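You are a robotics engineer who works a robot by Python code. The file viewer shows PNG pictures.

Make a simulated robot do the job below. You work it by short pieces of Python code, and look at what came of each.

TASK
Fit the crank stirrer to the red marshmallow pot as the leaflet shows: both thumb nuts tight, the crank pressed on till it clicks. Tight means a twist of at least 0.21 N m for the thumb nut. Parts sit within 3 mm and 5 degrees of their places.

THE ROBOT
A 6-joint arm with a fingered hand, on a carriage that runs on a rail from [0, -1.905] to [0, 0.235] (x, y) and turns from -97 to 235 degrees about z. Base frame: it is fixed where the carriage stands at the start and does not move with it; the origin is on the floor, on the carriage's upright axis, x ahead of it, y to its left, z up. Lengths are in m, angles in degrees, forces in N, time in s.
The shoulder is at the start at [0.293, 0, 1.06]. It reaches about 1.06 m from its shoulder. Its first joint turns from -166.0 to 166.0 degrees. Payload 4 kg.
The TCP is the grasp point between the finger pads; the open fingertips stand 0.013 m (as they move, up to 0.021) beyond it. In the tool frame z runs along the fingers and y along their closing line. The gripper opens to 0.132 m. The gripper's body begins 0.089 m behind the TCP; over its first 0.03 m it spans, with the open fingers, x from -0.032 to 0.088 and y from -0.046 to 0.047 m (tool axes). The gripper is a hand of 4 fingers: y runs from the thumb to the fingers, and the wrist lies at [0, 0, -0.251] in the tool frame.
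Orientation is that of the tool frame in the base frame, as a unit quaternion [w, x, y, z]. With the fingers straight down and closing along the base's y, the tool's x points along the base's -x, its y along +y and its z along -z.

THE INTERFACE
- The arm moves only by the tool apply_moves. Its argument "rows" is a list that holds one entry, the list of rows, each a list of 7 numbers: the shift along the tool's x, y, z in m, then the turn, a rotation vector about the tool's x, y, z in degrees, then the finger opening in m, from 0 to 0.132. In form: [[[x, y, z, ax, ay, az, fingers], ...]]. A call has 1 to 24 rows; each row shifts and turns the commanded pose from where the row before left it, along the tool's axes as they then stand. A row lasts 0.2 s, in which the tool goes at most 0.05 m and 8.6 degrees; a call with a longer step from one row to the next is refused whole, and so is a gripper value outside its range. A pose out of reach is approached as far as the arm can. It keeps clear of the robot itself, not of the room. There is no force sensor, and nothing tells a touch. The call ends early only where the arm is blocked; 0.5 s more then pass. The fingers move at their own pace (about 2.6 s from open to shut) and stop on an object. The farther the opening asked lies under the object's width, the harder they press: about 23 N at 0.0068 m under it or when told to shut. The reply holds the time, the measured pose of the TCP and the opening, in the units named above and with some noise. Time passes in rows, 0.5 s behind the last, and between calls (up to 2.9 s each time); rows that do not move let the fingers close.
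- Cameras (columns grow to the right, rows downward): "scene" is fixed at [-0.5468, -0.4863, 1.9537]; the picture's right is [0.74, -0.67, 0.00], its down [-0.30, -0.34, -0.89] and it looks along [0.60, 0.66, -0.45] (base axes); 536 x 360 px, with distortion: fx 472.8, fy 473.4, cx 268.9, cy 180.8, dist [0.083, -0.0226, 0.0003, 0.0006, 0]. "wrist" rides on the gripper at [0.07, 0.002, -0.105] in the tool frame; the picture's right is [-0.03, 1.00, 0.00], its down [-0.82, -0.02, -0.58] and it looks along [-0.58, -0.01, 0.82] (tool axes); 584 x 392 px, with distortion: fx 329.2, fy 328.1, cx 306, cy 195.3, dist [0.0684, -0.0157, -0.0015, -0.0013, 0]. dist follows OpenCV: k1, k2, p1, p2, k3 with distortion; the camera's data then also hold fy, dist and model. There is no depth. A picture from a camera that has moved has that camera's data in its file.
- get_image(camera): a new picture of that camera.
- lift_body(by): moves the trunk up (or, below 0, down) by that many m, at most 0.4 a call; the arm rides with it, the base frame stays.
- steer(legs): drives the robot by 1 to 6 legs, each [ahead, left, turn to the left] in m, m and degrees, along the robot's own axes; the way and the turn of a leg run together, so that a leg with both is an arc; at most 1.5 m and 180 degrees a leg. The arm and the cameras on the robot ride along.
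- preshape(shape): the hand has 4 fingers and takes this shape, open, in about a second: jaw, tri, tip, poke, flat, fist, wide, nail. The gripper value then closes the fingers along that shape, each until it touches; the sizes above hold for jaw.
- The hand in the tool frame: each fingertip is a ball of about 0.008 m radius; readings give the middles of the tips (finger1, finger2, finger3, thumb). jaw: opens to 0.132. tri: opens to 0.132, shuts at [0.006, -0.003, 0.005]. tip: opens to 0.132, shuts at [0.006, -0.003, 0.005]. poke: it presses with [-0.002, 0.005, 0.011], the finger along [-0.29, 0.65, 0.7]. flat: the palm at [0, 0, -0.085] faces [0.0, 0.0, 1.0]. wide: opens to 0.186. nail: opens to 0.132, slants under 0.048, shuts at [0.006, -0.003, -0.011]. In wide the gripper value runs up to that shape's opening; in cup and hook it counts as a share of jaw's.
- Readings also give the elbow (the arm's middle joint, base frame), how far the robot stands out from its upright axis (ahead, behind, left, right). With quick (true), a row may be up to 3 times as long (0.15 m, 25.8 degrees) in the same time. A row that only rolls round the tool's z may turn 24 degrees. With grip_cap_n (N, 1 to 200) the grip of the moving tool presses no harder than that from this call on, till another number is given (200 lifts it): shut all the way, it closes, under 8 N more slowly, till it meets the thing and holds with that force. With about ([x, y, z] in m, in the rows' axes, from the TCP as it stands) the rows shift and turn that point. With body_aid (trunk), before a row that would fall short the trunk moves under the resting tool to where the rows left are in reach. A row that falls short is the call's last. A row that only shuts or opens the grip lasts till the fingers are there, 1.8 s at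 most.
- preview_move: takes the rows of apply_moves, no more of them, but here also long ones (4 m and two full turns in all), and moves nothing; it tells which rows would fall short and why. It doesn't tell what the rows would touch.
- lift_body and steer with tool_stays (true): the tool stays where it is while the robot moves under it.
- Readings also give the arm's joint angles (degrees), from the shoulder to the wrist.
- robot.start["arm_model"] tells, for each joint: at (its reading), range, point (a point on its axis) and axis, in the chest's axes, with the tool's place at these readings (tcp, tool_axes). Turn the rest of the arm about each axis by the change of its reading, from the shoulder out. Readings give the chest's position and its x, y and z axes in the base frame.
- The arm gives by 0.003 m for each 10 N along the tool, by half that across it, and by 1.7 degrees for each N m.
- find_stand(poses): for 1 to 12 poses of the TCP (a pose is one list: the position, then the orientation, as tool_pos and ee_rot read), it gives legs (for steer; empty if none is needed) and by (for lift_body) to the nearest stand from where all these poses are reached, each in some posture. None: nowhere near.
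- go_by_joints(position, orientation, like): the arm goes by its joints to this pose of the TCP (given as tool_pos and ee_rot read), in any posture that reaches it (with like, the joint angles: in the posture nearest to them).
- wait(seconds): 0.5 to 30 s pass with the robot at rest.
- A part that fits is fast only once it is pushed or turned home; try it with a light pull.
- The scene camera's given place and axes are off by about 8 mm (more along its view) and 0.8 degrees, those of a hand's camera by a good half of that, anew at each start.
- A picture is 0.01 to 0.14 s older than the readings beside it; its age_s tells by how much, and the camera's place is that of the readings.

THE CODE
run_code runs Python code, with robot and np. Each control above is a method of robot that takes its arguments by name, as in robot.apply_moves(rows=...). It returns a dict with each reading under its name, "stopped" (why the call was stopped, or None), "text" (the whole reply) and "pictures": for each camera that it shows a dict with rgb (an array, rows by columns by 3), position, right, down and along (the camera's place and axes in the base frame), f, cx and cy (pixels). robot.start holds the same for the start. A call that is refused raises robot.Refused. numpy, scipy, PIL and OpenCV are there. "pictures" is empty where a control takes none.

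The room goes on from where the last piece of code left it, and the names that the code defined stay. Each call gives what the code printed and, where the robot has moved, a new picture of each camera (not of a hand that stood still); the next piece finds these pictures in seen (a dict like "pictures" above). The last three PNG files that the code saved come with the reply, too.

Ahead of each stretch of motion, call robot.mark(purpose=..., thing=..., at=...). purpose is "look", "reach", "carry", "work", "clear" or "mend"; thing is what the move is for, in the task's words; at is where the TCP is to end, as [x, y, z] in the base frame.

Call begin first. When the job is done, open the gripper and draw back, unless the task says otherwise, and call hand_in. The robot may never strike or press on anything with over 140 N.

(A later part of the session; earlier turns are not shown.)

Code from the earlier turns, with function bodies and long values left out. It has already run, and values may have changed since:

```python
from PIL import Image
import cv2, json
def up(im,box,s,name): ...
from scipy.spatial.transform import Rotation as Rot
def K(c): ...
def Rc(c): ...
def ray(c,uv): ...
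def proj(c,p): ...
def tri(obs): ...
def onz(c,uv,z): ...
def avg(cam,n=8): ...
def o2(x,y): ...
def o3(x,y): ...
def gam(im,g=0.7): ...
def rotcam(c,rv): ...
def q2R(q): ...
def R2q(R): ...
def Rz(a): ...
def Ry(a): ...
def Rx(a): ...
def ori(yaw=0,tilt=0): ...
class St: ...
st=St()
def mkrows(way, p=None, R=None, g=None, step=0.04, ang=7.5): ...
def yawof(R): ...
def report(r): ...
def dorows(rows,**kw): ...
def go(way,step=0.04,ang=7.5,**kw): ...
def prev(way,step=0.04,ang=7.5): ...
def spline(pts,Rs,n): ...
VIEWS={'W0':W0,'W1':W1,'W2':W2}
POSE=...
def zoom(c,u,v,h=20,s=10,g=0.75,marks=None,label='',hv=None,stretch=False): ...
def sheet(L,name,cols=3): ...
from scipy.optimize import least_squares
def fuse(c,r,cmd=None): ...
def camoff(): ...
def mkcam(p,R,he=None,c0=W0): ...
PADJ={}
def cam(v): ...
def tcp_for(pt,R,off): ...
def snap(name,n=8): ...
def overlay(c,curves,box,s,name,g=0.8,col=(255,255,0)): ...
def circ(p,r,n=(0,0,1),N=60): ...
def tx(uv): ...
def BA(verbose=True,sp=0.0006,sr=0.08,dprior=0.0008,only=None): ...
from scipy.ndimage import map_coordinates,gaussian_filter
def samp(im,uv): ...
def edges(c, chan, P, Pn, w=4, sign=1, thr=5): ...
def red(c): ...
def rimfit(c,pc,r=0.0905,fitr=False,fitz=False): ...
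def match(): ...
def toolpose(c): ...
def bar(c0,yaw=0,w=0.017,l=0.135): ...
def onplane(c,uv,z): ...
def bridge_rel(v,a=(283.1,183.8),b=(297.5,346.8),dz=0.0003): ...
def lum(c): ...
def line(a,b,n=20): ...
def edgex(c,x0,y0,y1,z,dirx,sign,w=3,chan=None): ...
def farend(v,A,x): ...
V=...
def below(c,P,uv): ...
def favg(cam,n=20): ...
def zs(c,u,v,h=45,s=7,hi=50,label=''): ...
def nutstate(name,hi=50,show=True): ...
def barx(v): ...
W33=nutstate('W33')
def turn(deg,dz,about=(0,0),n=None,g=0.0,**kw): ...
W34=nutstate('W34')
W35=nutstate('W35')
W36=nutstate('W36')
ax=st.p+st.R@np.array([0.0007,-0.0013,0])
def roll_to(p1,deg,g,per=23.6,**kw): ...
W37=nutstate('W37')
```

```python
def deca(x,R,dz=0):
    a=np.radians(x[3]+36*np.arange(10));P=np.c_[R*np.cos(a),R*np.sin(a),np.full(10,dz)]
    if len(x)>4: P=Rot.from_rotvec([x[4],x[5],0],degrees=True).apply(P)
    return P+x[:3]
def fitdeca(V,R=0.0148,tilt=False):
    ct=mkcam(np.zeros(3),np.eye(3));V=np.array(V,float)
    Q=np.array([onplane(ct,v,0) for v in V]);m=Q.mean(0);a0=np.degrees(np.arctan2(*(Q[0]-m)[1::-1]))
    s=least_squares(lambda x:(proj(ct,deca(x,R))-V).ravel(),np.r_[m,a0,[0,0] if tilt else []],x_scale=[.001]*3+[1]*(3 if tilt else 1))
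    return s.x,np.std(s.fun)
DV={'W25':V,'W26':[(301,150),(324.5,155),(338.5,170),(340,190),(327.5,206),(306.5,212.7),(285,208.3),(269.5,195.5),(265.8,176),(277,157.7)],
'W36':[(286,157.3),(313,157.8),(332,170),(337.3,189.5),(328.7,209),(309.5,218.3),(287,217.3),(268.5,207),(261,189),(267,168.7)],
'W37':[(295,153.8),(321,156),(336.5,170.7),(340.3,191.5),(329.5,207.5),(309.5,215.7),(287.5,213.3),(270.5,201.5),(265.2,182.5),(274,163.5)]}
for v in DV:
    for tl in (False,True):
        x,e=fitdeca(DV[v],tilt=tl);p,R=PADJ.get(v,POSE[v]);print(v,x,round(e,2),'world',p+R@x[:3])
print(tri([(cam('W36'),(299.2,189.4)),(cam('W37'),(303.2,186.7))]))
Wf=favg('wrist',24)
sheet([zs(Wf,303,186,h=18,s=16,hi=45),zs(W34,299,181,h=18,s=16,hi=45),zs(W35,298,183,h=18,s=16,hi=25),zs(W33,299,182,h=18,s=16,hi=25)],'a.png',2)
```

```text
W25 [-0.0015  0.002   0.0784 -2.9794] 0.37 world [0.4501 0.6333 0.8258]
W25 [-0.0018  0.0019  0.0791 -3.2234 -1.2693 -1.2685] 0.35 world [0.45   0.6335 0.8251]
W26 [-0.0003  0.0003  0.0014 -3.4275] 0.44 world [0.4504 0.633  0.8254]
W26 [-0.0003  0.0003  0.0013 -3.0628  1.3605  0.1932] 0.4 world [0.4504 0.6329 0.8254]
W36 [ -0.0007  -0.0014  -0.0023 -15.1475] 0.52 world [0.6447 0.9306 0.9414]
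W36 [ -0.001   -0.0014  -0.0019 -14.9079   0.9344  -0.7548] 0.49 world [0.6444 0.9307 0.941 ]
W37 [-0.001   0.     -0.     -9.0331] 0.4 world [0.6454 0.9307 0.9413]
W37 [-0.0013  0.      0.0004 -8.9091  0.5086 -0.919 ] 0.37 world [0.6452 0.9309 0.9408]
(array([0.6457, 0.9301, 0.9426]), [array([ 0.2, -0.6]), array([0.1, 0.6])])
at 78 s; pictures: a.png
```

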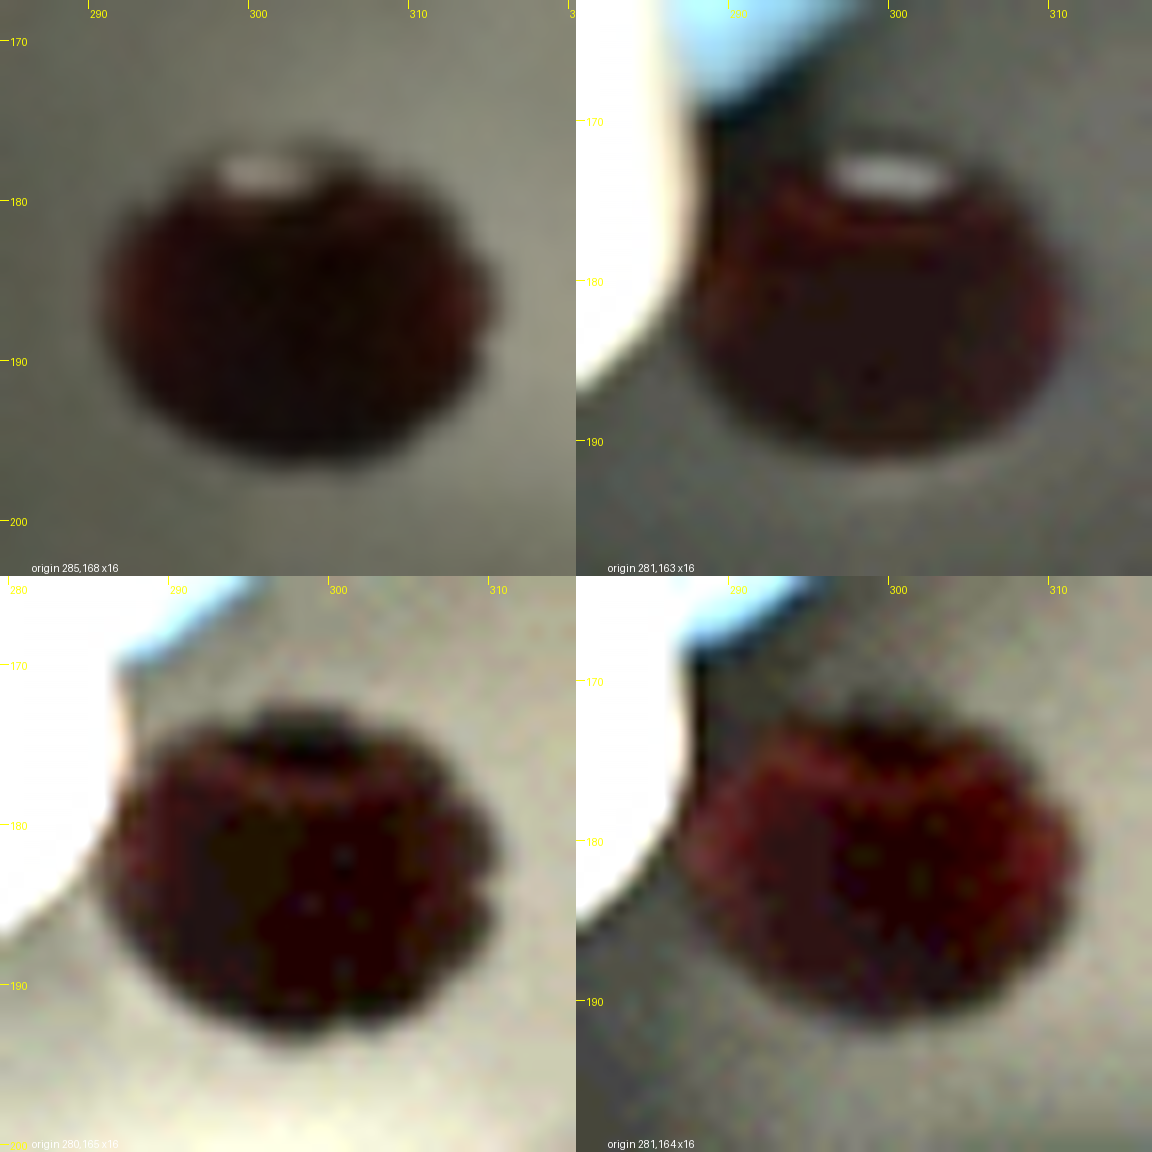

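```python
r=dorows([[-0.0012,0,0,0,0,0,0.018],[0,0,0,0,0,0,0.0]],grip_cap_n=8)
print(r['fingertips'])
W38=nutstate('W38')
r=roll_to(st.p+[0,0,-0.0022],330,0.0)
W39=nutstate('W39')
r=dorows([[0,0,0,0,0,0,0.028]])
W40=nutstate('W40')
sheet([zs(W38,303,180,label='gripped',hi=70),zs(W39,303,180,label='turned',hi=70),zs(W40,303,175,label='open',hi=90),zs(W36,303,175,label='open before',hi=90)],'b.png',2)
```

```text
t 79.5 stop None pos [0.6441 0.9314 0.9412] yaw 134.18 err mm [-1.29  2.73 -0.34] err deg [0.01 0.06 0.18] open 0.004 J [-38.4, 47.9, 0.0, 67.0, 0.0, 65.2, -166.0]
[[0.0181, 0.0101, 0.0065], [-0.0181, 0.0116, 0.0045], [-0.0185, -0.0079, 0.0067], [0.0188, -0.013, 0.0047]]
W38 fused [0.6453 0.931  0.9407] rim [0.6463 0.8145] 25 tips [[0.0181, 0.0101, 0.0065], [-0.0181, 0.0116, 0.0045], [-0.0185, -0.0079, 0.0067], [0.0188, -0.013, 0.0047]] ee [0.001, 0.921, -0.389, 0.0]
t 82.8 stop None pos [0.6443 0.9317 0.9383] yaw 164.21 err mm [-1.05  3.04 -0.95] err deg [0.23 0.05 0.21] open 0.0015 J [-38.3, 47.9, 0.0, 67.5, 0.1, 64.5, 163.8]
W39 fused [0.6446 0.9305 0.9385] rim [0.6458 0.8148] 20 tips [[0.0178, 0.0055, 0.0039], [-0.0177, 0.0069, 0.0039], [-0.0182, -0.004, 0.0047], [0.0195, -0.0071, 0.0033]] ee [-0.001, 0.991, -0.137, -0.001]
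t 84.0 stop None pos [0.6452 0.9297 0.9375] yaw 164.29 err mm [-0.16  1.06 -1.78] err deg [0.18 0.04 0.29] open 0.0296 J [-38.3, 47.9, 0.0, 67.5, 0.1, 64.5, 163.7]
W40 fused [0.6455 0.9298 0.9374] rim [0.6465 0.8141] 17 tips [[0.0183, 0.023, 0.0047], [-0.0181, 0.0222, 0.0051], [-0.0181, -0.0227, 0.0046], [0.0179, -0.0221, 0.0049]] ee [-0.001, 0.991, -0.136, 0.0]
at 84 s; pictures: scene, wrist, b.png
```

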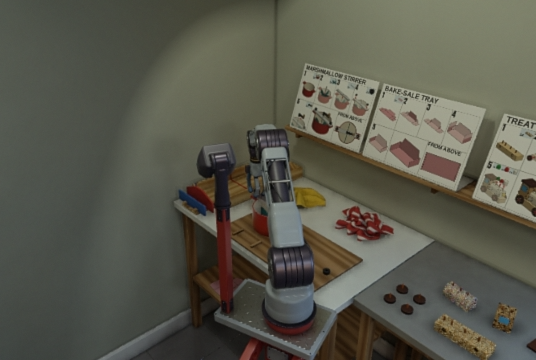

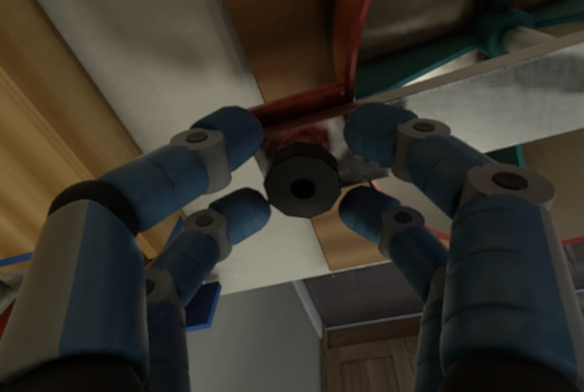

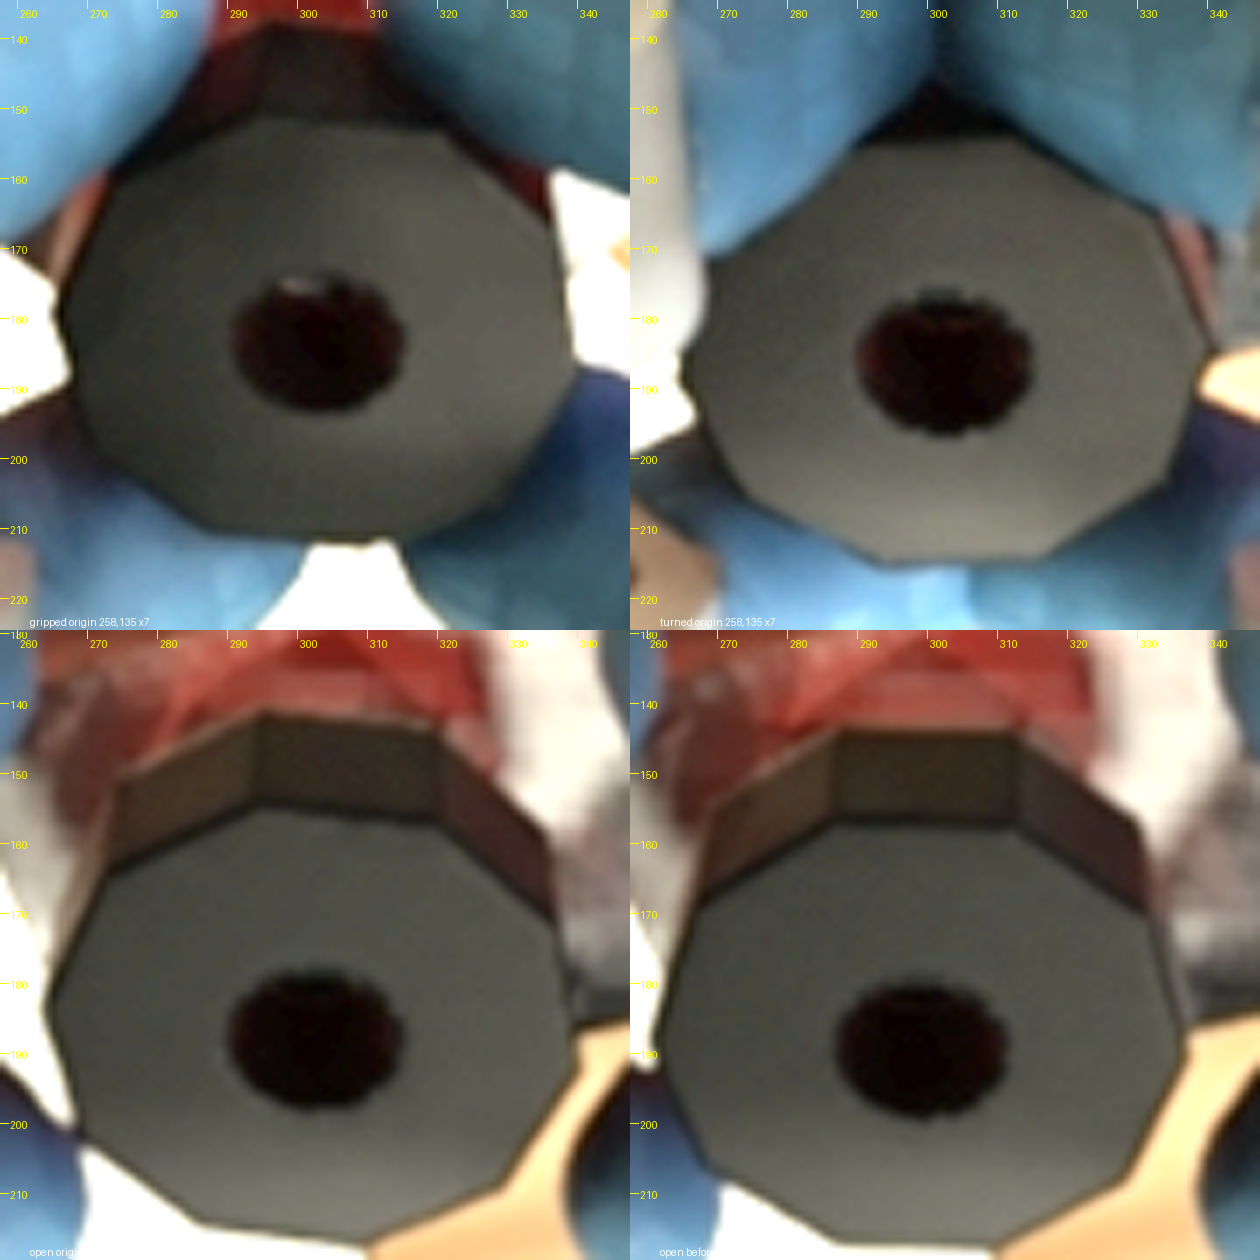

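```python
DV['W40']=[(293.5,154.8),(320.5,157.5),(336.5,172.5),(339.8,193),(329,209.3),(309.5,217.2),(286,214.5),(269,202.5),(263.7,183.3),(272.5,164.8)]
for v in ('W36','W37','W40'):
    x,e=fitdeca(DV[v]);p,R=PADJ.get(v,POSE[v]);print(v,x,round(e,2),'world',p+R@x[:3])
# compare the two open views from the same side: bridge and lug edges
def cmp(a,b,box,s,name,g=0.6):
    A=[gam(cv2.resize(c['rgb'][box[1]:box[3],box[0]:box[2]],None,fx=s,fy=s,interpolation=cv2.INTER_CUBIC),g) for c in (a,b)]
    Image.fromarray(np.vstack(A)).save(name)
cmp(W36,W40,(200,60,584,230),3.4,'a.png')
for v in ('W36','W40'):
    c=cam(v);o=[]
    for x0,dx,sg in ((0.6615,1,-1),(0.6275,-1,-1)):
        Q=edgex(c,x0,0.845,0.875,0.9215,dx,sg,w=6);o.append(Q[:,0].mean());print(v,Q.mean(0),Q[:,0].std(),len(Q))
    print('width',o[0]-o[1])
```

```text
W36 [ -0.0007  -0.0014  -0.0023 -15.1475] 0.52 world [0.6447 0.9306 0.9414]
W37 [-0.001   0.     -0.     -9.0331] 0.4 world [0.6454 0.9307 0.9413]
W40 [-0.0004 -0.0003 -0.0018 -8.8076] 0.42 world [0.6451 0.9301 0.9392]
W36 [0.6611 0.86   0.9215] 5.797540181381513e-05 20
W36 [0.6282 0.8542 0.9215] 0.0005433429487936734 11
width 0.03285976297197091
W40 [0.662  0.86   0.9215] 0.00025752603219125124 20
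W40 [0.6291 0.8521 0.9215] 0.00023065825705096045 10
width 0.032917175478724414
at 84 s; pictures: a.png
```

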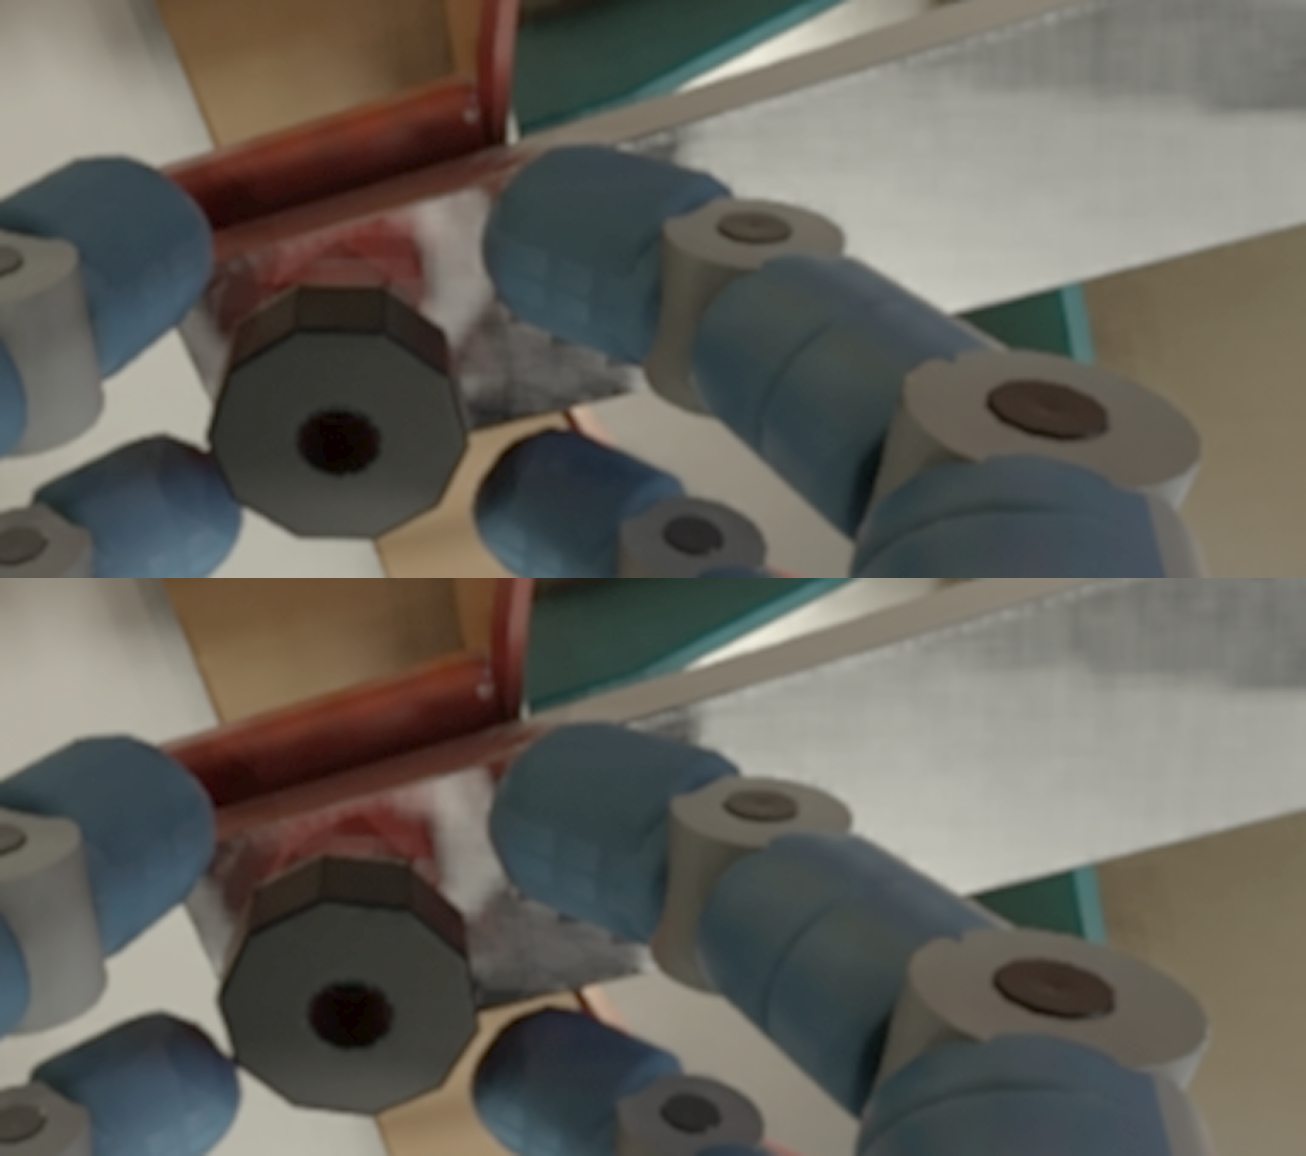

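```python
r=roll_to(st.p+[0,0,0.0003],-330,0.028)
W41=nutstate('W41');Wf=favg('wrist',20)
sheet([zs(W37,303,175,label='before',hi=90),zs(W41,303,175,label='now',hi=90),zs(W37,303,186,h=18,s=17,hi=45),zs(Wf,303,186,h=18,s=17,hi=45)],'b.png',2)
```

```text
t 87.3 stop None pos [0.6445 0.9327 0.939 ] yaw 134.29 err mm [-0.86  4.01 -0.58] err deg [-0.06  0.09  0.29] open 0.029 J [-38.4, 48.2, 0.0, 67.0, 0.0, 64.9, -166.1]
W41 fused [0.6449 0.9322 0.9381] rim [0.6451 0.8156] 18 tips [[0.0185, 0.0217, 0.0043], [-0.0181, 0.0222, 0.0051], [-0.018, -0.0212, 0.0044], [0.0179, -0.0221, 0.0049]] ee [0.001, 0.921, -0.389, 0.0]
at 87 s; pictures: scene, wrist, b.png
```

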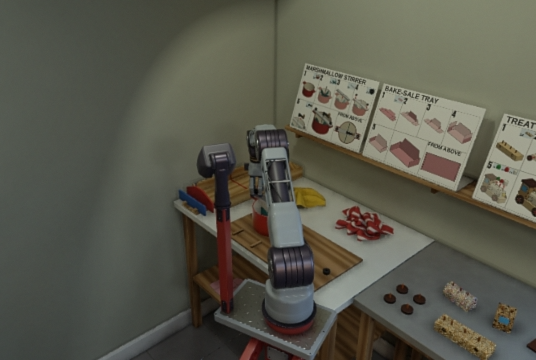

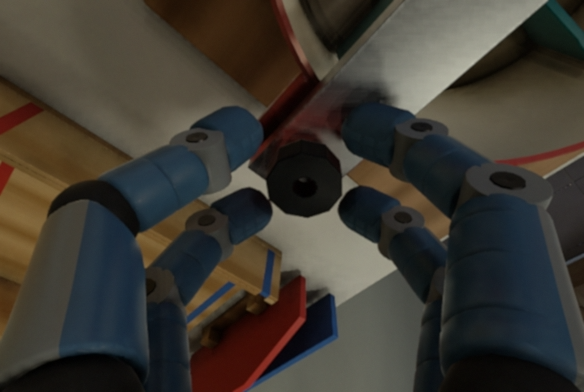

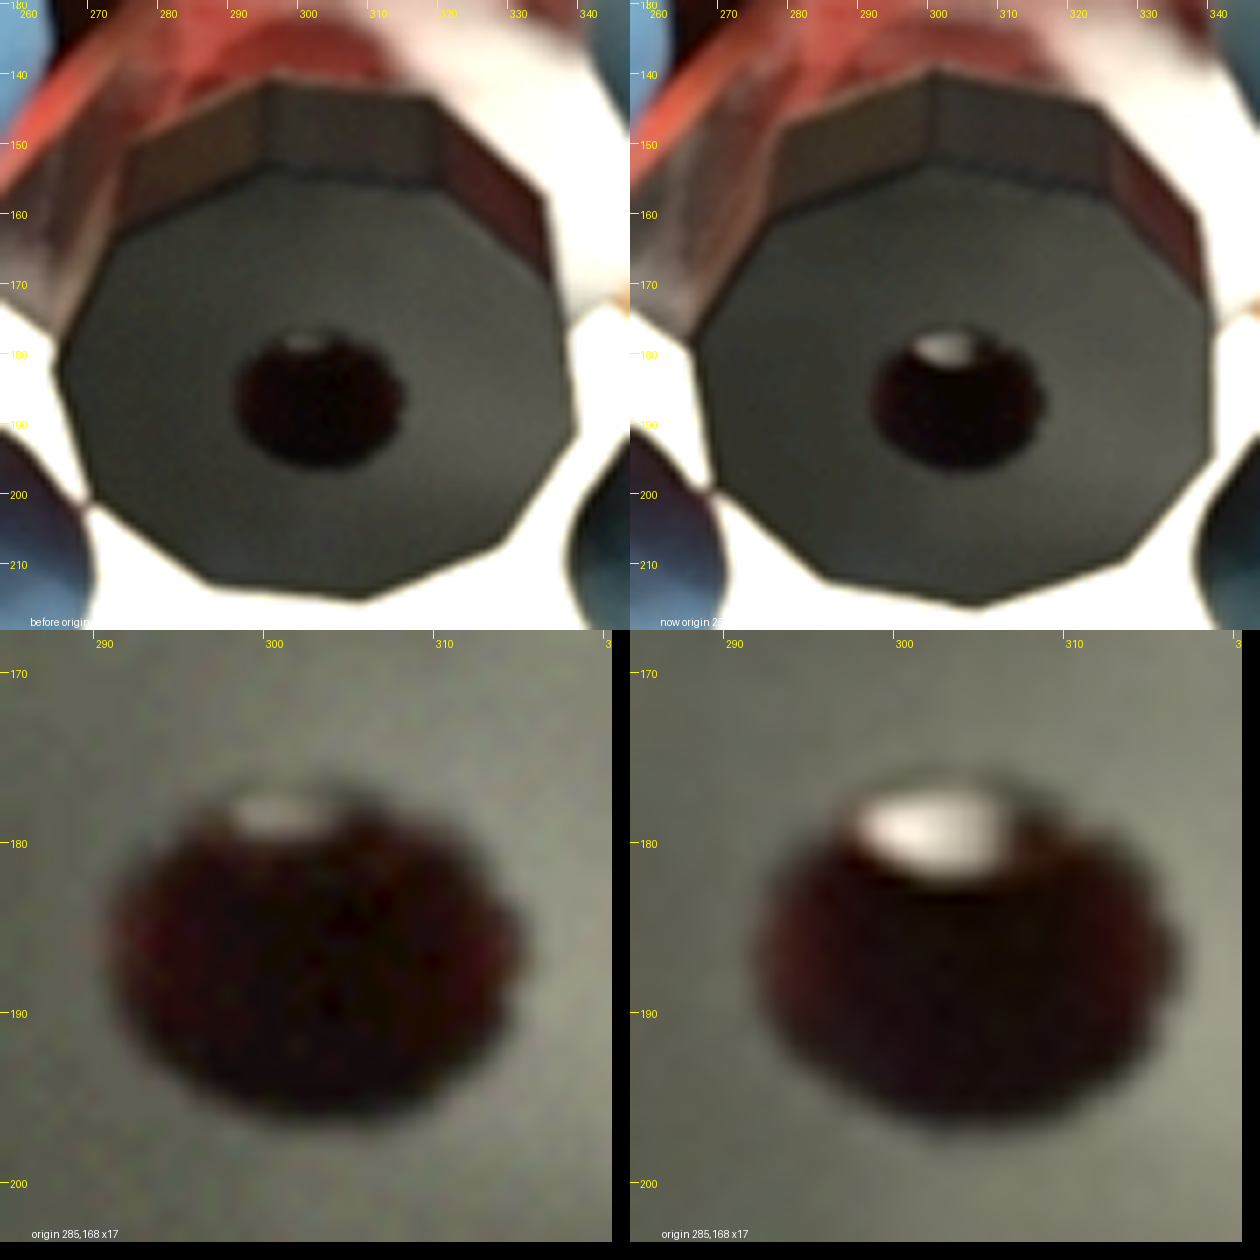

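```python
r=dorows([[0,0,0,0,0,0,0.0]],grip_cap_n=8)
r=roll_to(st.p+[0,0,-0.0014],330,0.0)
W42=nutstate('W42')
r=dorows([[0,0,0,0,0,0,0.028]])
W43=nutstate('W43')
def yawimg(a,b):
    # hand's turn between two pictures from nearly the same pose, by the bridge's long far edge
    o=[]
    for v in (a,b):
        c=mkcam(*POSE[a]);c['rgb']=VIEWS[v]['rgb'];o.append(c)
    return o
sheet([zs(W42,303,180,label='turned',hi=70),zs(W43,303,175,label='open',hi=90)],'b.png',2)
```

```text
t 88.9 stop None pos [0.6449 0.9332 0.937 ] yaw 134.05 err mm [-0.45  4.48 -2.58] err deg [-0.13  0.04  0.05] open 0.004 J [-38.4, 48.2, 0.0, 67.0, 0.0, 64.9, -165.9]
t 92.1 stop None pos [0.6454 0.9329 0.937 ] yaw 164.30 err mm [ 0.07  4.2  -1.22] err deg [0.26 0.24 0.3 ] open 0.0038 J [-38.3, 48.0, 0.0, 67.6, 0.3, 64.3, 163.6]
W42 fused [0.6445 0.9305 0.9362] rim [0.6439 0.8148] 28 tips [[0.0179, 0.0082, 0.0039], [-0.0181, 0.0072, 0.0046], [-0.0178, -0.0055, 0.0035], [0.0186, -0.0068, 0.0036]] ee [0.0, 0.991, -0.135, -0.002]
t 93.5 stop None pos [0.6452 0.9315 0.9367] yaw 163.95 err mm [-0.22  2.86 -1.47] err deg [ 0.08  0.08 -0.05] open 0.0298 J [-38.4, 48.1, 0.0, 67.3, 0.1, 64.6, 164.0]
W43 fused [0.6448 0.9309 0.9373] rim [0.645  0.8146] 19 tips [[0.0182, 0.0245, 0.0047], [-0.0167, 0.022, 0.0051], [-0.019, -0.0226, 0.0045], [0.0188, -0.0222, 0.0053]] ee [-0.001, 0.99, -0.138, 0.0]
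at 93 s; pictures: scene, wrist, b.png
```

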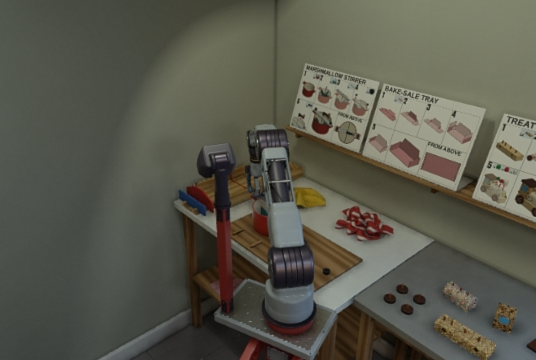

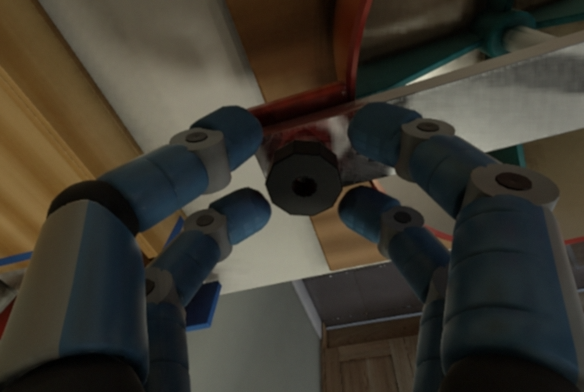

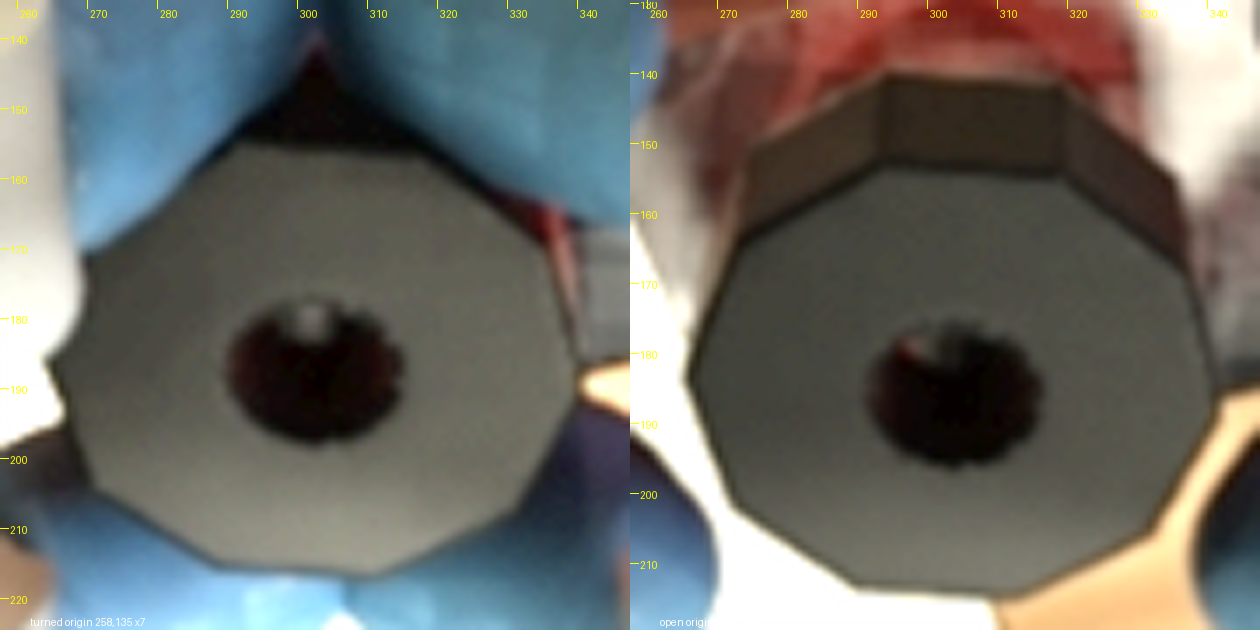

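```python
DV['W43']=[(293,153),(319.5,154.8),(337,168.5),(342,188),(332,206),(312.5,215),(290,213.7),(272.3,202.5),(265.7,183.5),(273,164.3)]
DV['W41']=[(301,152.8),(326.5,158.3),(340,174),(341.2,195),(328.7,210),(307,216.7),(285.5,212.5),(269.7,199.5),(266.5,179.5),(277.5,161)]
for v in ('W36','W37','W40','W41','W43'):
    x,e=fitdeca(DV[v]);p,R=PADJ.get(v,POSE[v]);print(v,x,round(e,2),'world',p+R@x[:3],'nut angle',round((yawof(R)-x[3])%36,1))
def handmask(a,b):
    m=np.zeros((392,584),np.uint8)
    cv2.fillPoly(m,[np.array([(0,392),(40,205),(95,165),(175,115),(225,92),(380,88),(470,125),(565,165),(584,330),(584,392),(385,392),(380,262),(335,240),(270,240),(222,262),(220,392)])],255)
    return m==0
def depth_of(c,uv):
    # rough scene depth: bridge top, else board/table, else floor
    P=onz(c,uv,0.9215)
    if abs(P[0]-0.645)<0.024 and abs(P[1]-0.814)<0.137: return P
    P=onz(c,uv,0.9113);rr=np.hypot(P[0]-0.645,P[1]-0.814)
    if 0.087<rr<0.098: return P
    P=onz(c,uv,0.81)
    if P[0]>0.43: return P
    return onz(c,uv,0.0)
def relpose(a,b,show=False):
    # small motion of the hand from picture a to picture b, by direct image alignment
    ca=mkcam(*POSE[a]);A=gaussian_filter(lum(VIEWS[a]),1.0);B=gaussian_filter(lum(VIEWS[b]),1.0)
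    gy,gx=np.gradient(A);g=np.hypot(gx,gy)*handmask(a,b);g[:6]=0;g[-6:]=0;g[:,:6]=0;g[:,-6:]=0
    vs,us=np.nonzero(g>2.5);k=np.random.RandomState(0).permutation(len(us))[:2500];us,vs=us[k],vs[k]
    P=np.array([depth_of(ca,(float(u),float(v))) for u,v in zip(us,vs)]);I=A[vs,us];w=1/np.sqrt(g[vs,us]**2+9)
    p,R=POSE[a]
    def f(x):
        c=mkcam(p+x[:3]*1e-3,Rot.from_rotvec(x[3:6],degrees=True).as_matrix()@R)
        return (samp(B,proj(c,P))*x[6]+x[7]-I)*w
    x=np.r_[np.zeros(6),1,0]
    for fs in (2,0.4,0.2): x=least_squares(f,x,loss='cauchy',f_scale=fs,diff_step=None,x_scale=[1,1,1,.1,.1,.1,.1,5]).x
    return x[:6],np.median(abs(f(x)))
for a,b in (('W35','W36'),('W39','W40'),('W42','W43'),('W37','W38')): print(a,b,relpose(a,b))
```

```text
W36 [ -0.0007  -0.0014  -0.0023 -15.1475] 0.52 world [0.6447 0.9306 0.9414] nut angle 35.2
W37 [-0.001   0.     -0.     -9.0331] 0.4 world [0.6454 0.9307 0.9413] nut angle 35.2
W40 [-0.0004 -0.0003 -0.0018 -8.8076] 0.42 world [0.6451 0.9301 0.9392] nut angle 29.1
W41 [-0.0001  0.0006 -0.0016 -3.1498] 0.42 world [0.6444 0.9318 0.9398] nut angle 29.4
W43 [ -0.0001   0.0004  -0.0008 -12.5614] 0.3 world [0.6445 0.9306 0.9381] nut angle 32.6
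W35 W36 (array([ 1.4177, -0.0433, -2.2129, -0.0059, -0.0299, -0.2273]), np.float64(0.33489968868738496))
W39 W40 (array([-0.0386, -0.0107, -1.0018, -0.0662, -0.0374,  0.2583]), np.float64(0.2231102171545376))
W42 W43 (array([ 0.225 ,  0.4571,  1.125 , -0.0752, -0.0967, -0.7949]), np.float64(0.23287015563702293))
W37 W38 (array([-0.668 ,  0.5907,  0.5819,  0.0634,  0.0741,  0.059 ]), np.float64(0.21978141309732546))
at 93 s; pictures: none, as the robot has not moved
```

```python
r=roll_to(st.p+[0.0,-0.0003,0.0],-144,0.028,per=24)
W44=nutstate('W44')
r=dorows([[0,0,0,0,0,0,0.0],[0,0,0,0,0,0,0.0]],grip_cap_n=200)
W45=nutstate('W45')
r=roll_to(st.p,24,0.0,per=8)
W46=nutstate('W46')
sheet([zs(W44,303,175,label='open',hi=90),zs(W45,303,180,label='gripped',hi=70),zs(W46,303,180,label='turned',hi=70)],'b.png',2)
```

```text
t 95.2 stop None pos [0.6429 0.9321 0.9373] yaw -52.06 err mm [-2.46  3.77 -0.93] err deg [ 0.07  0.22 -0.06] open 0.0303 J [-38.5, 48.2, 0.0, 67.1, 0.3, 64.8, 20.1]
W44 fused [0.6428 0.9329 0.9366] rim [0.6467 0.8159] 65 tips [[0.0177, 0.0225, 0.0051], [-0.0182, 0.022, 0.0061], [-0.0188, -0.0302, 0.0068], [0.0188, -0.0222, 0.0053]] ee [-0.002, 0.438, 0.899, -0.001]
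t 97.5 stop None pos [0.6453 0.9312 0.9366] yaw -52.87 err mm [-0.08  2.83 -1.59] err deg [-0.02  0.01 -0.87] open 0.0137 J [-38.4, 48.2, 0.0, 67.1, 0.1, 64.6, 21.0]
W45 fused [0.6453 0.9311 0.9356] rim [0.6476 0.8144] 103 tips [[0.0176, 0.0113, 0.005], [-0.0178, 0.0178, 0.005], [-0.0175, -0.0334, 0.0062], [0.0197, 0.0018, 0.0001]] ee [-0.001, 0.445, 0.896, 0.0]
t 104.6 stop None pos [0.6449 0.9292 0.9377] yaw -75.89 err mm [-0.48  0.87 -0.52] err deg [0.51 0.04 0.11] open 0.0053 J [-38.2, 47.8, 0.0, 67.9, 0.4, 63.9, 43.6]
W46 fused [0.6457 0.9298 0.9372] rim [0.6457 0.8152] 17 tips [[0.018, 0.0087, 0.0039], [-0.0182, 0.0043, 0.0011], [-0.0175, -0.0066, -0.0012], [0.0201, 0.0003, 0.0026]] ee [-0.003, 0.614, 0.789, 0.003]
at 105 s; pictures: scene, wrist, b.png
```

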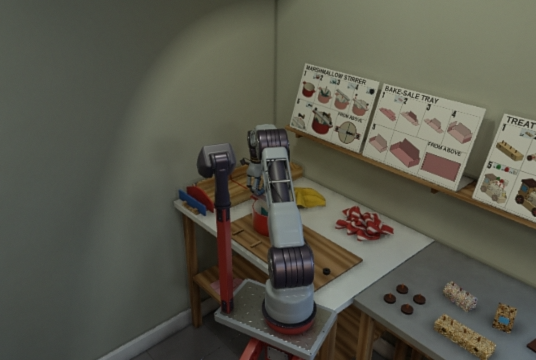

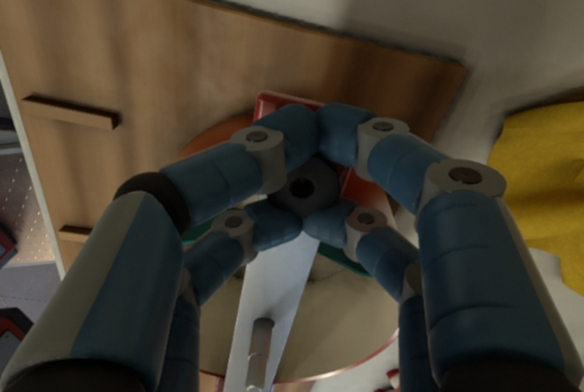

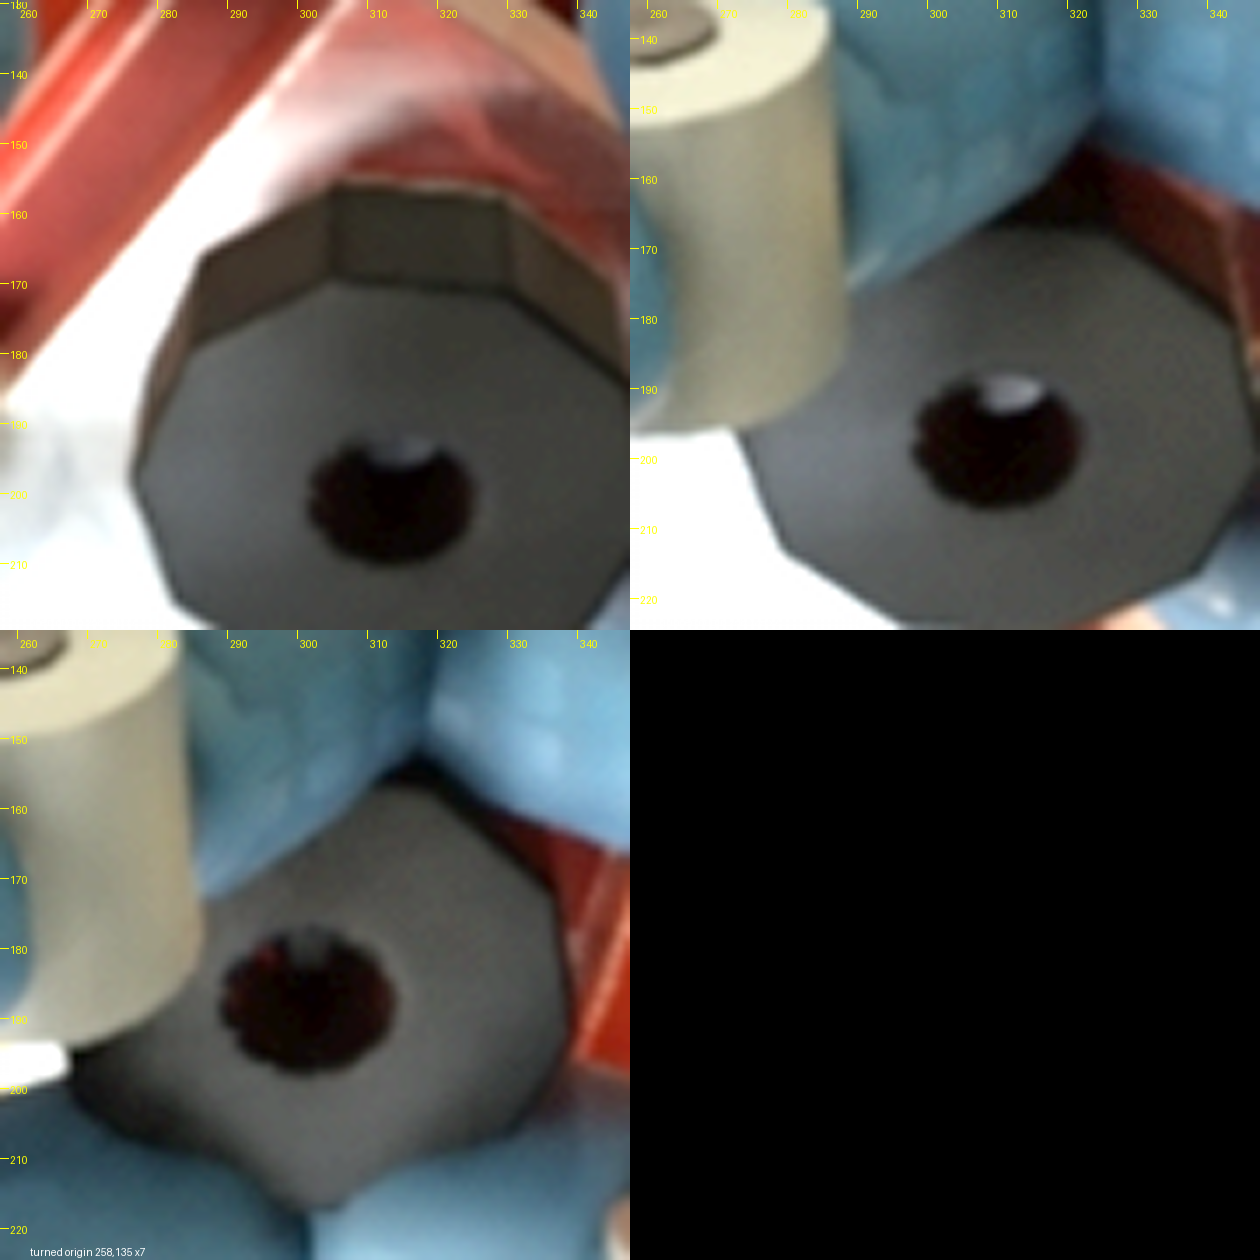

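```python
for v,nm in (('W44','a.png'),('W45','b.png'),('W46','c.png')):
    c=cam(v)
    overlay(c,[circ([0.645,0.8143,0.9113],0.0905,N=300)[150:],line([0.628,0.80,0.9215],[0.628,0.949,0.9215]),line([0.662,0.80,0.9215],[0.662,0.949,0.9215]),line([0.628,0.949,0.9215],[0.662,0.949,0.9215]),[[0.645,0.9302,0.938]],line([0.60,0.9635,0.8095],[0.749,0.9635,0.8095])],(60,20,540,392),2.8,nm,g=0.65)
print(st.r['text'])
```

```text
t: 104.6
tool_pos: [0.6461, 0.9301, 0.937]
ee_rot: [-0.003, 0.614, 0.789, 0.003]
opening: 0.0053
shape: jaw
fingertips: [[0.018, 0.0087, 0.0039], [-0.0182, 0.0043, 0.0011], [-0.0175, -0.0066, -0.0012], [0.0201, 0.0003, 0.0026]]
joint angles: [-38.2, 47.8, 0.0, 67.9, 0.4, 63.9, 43.6]
elbow: [0.4564, 0.6271, 1.3143]
joints allow a turn about the tool's z of: [120.0, -210.0]
trunk travel left (down, up): [-0.375, 0.253]
robot x, y, heading: [-0.0005, 0.2353, 20.1]
stands out: [0.901, 0.926, 0.527, 2.277]
chest position: [0.276, 0.337, 1.0593]
chest axes: [[0.9411, 0.3383, 0.0], [-0.3383, 0.9411, 0.0001], [0.0, -0.0001, 1.0]]
at 105 s; pictures: a.png, b.png, c.png
```

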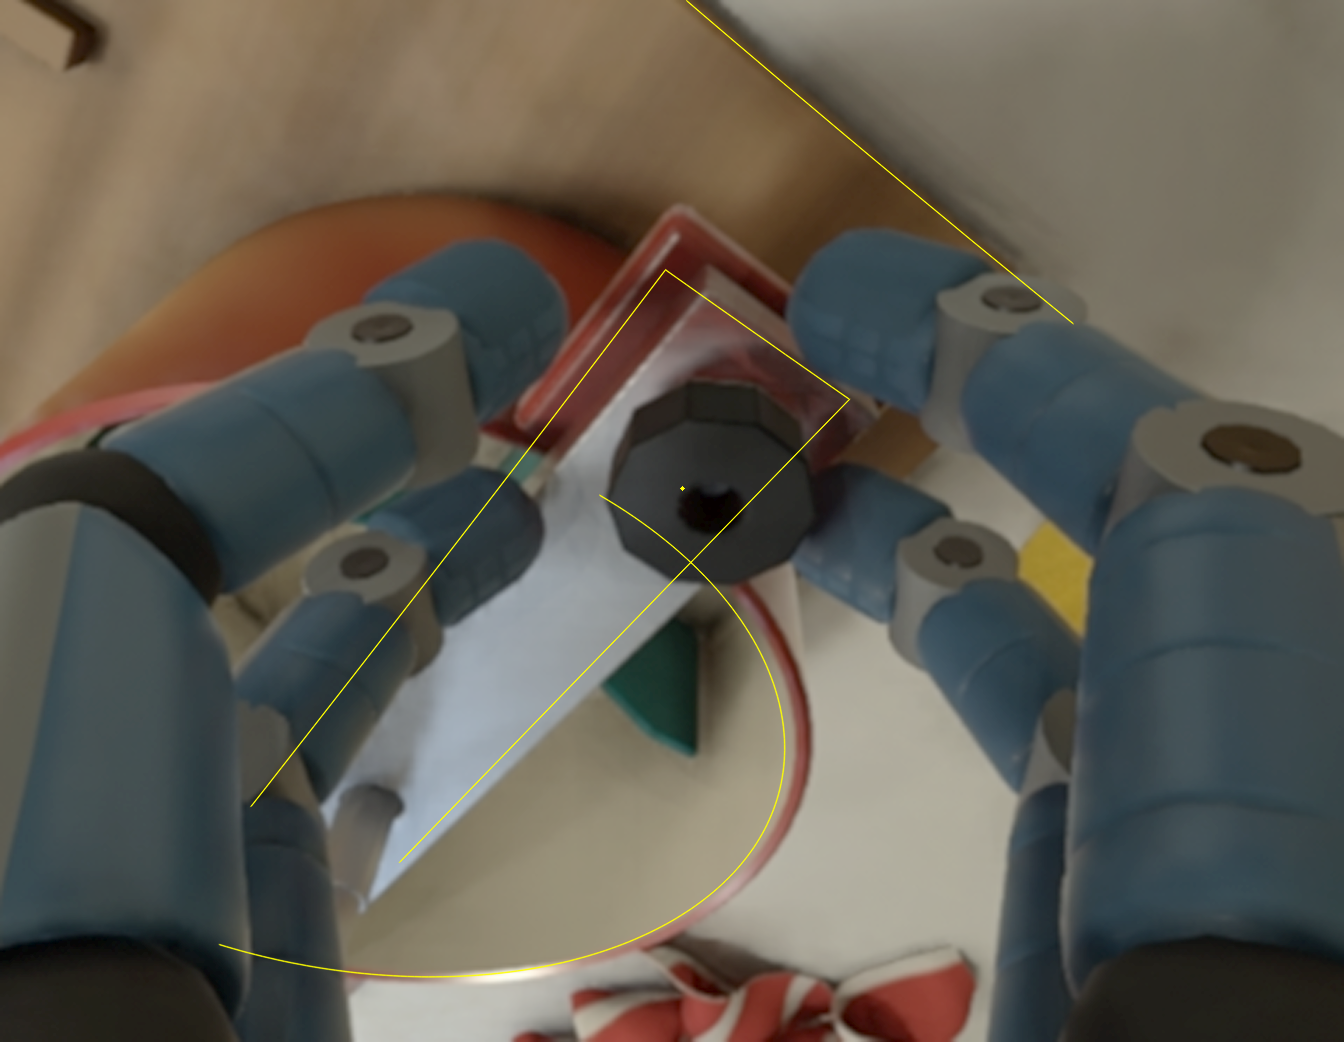

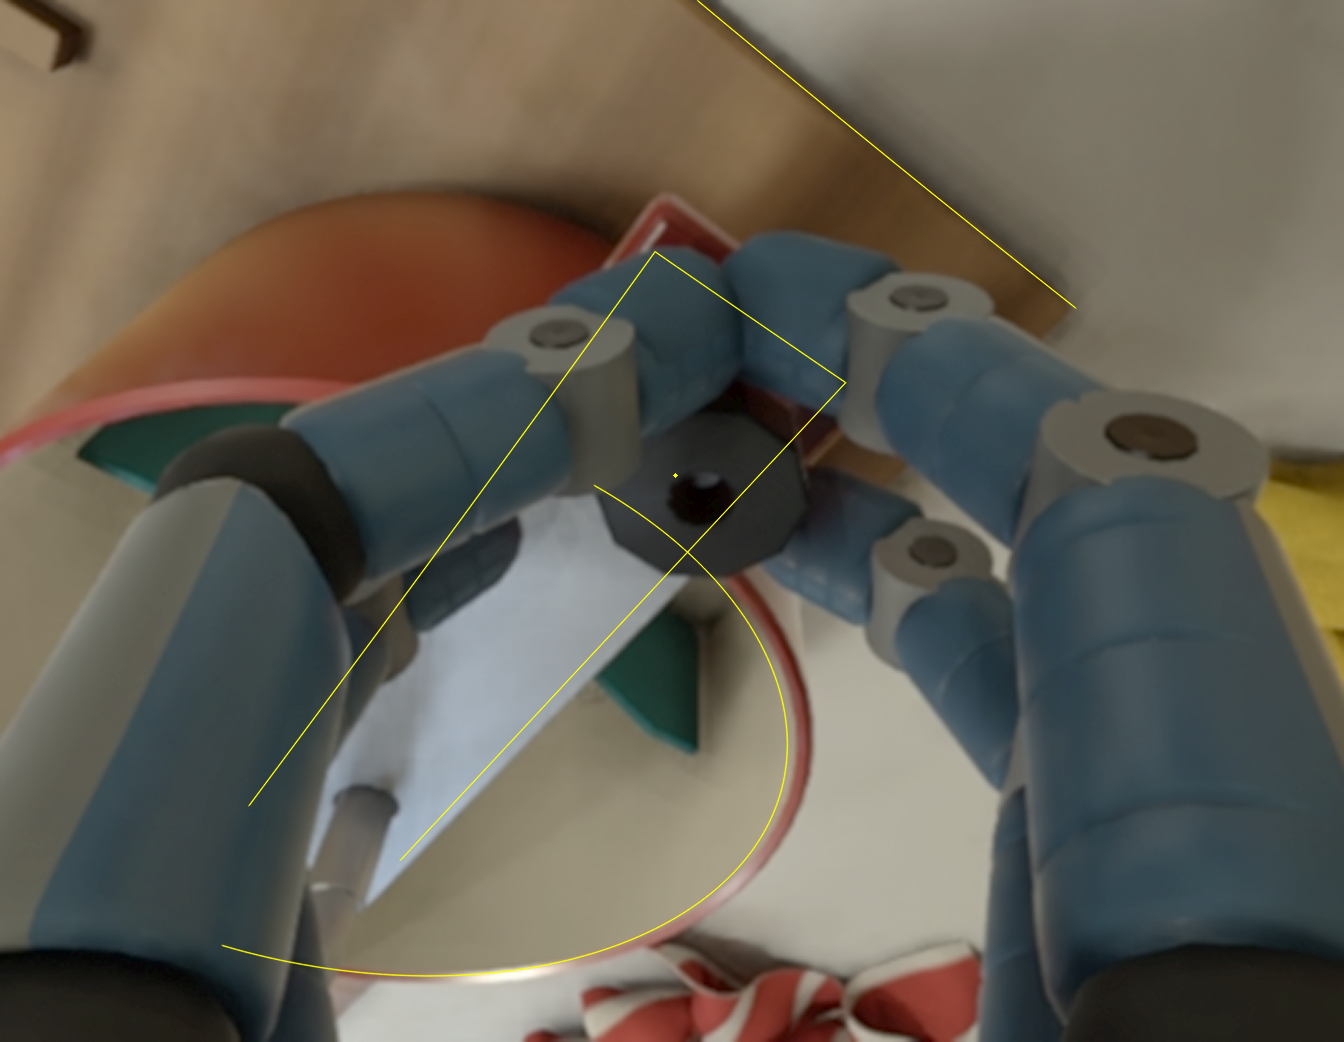

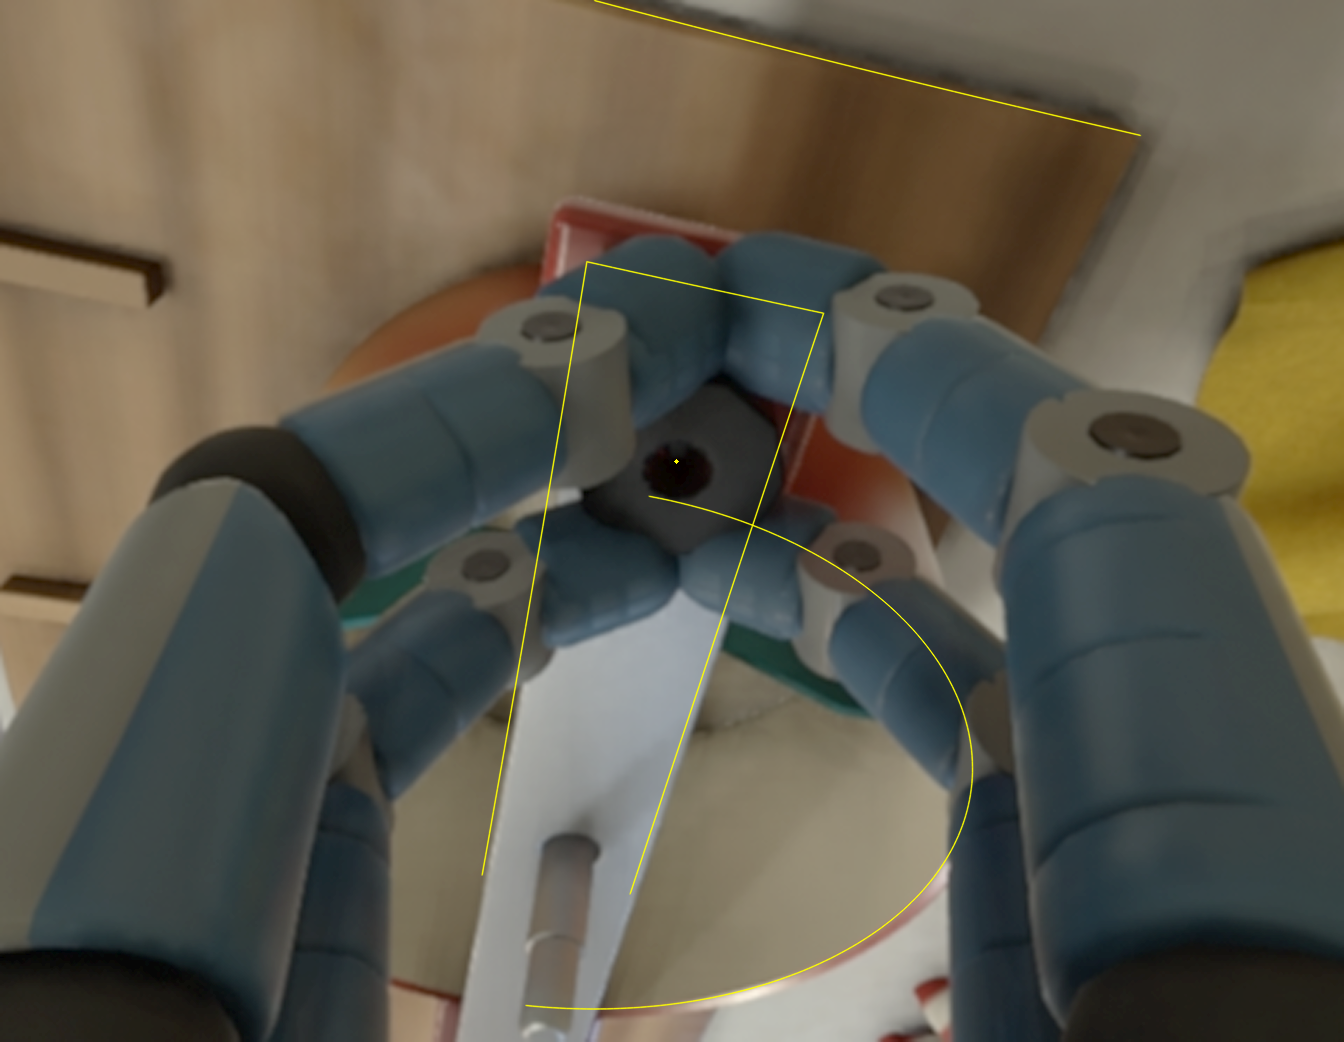

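```python
robot.mark(purpose='mend',thing='thumb nut',at=[0.645,0.93,0.941])
r=go([(st.p+[0,0,0.0015],None,0.012,0.002),(st.p+[0,0,0.004],None,0.028,0.001)])
W47=nutstate('W47')
c=cam('W47')
overlay(c,[circ([0.645,0.8143,0.9113],0.0905,N=300)[150:],line([0.628,0.80,0.9215],[0.628,0.949,0.9215]),line([0.662,0.80,0.9215],[0.662,0.949,0.9215]),line([0.628,0.949,0.9215],[0.662,0.949,0.9215]),[[0.645,0.9302,0.938]],line([0.60,0.9635,0.8095],[0.749,0.9635,0.8095])],(60,20,540,392),2.8,'a.png',g=0.65)
sheet([zs(W47,303,175,label='open',hi=110,h=50,s=9)],'b.png',2)
```

```text
t 106.2 stop None pos [0.6446 0.9306 0.9412] yaw -75.77 err mm [-0.79  2.22 -1.03] err deg [0.36 0.01 0.23] open 0.0283 J [-38.3, 47.7, 0.0, 67.5, 0.2, 64.5, 43.7]
W47 fused [0.6449 0.9303 0.9411] rim [0.6453 0.8147] 30 tips [[0.0181, 0.0221, 0.0056], [-0.0191, 0.0218, 0.0054], [-0.0181, -0.0216, 0.0053], [0.0178, -0.0212, 0.0054]] ee [-0.003, 0.613, 0.79, 0.003]
at 106 s; pictures: scene, wrist, a.png, b.png
```

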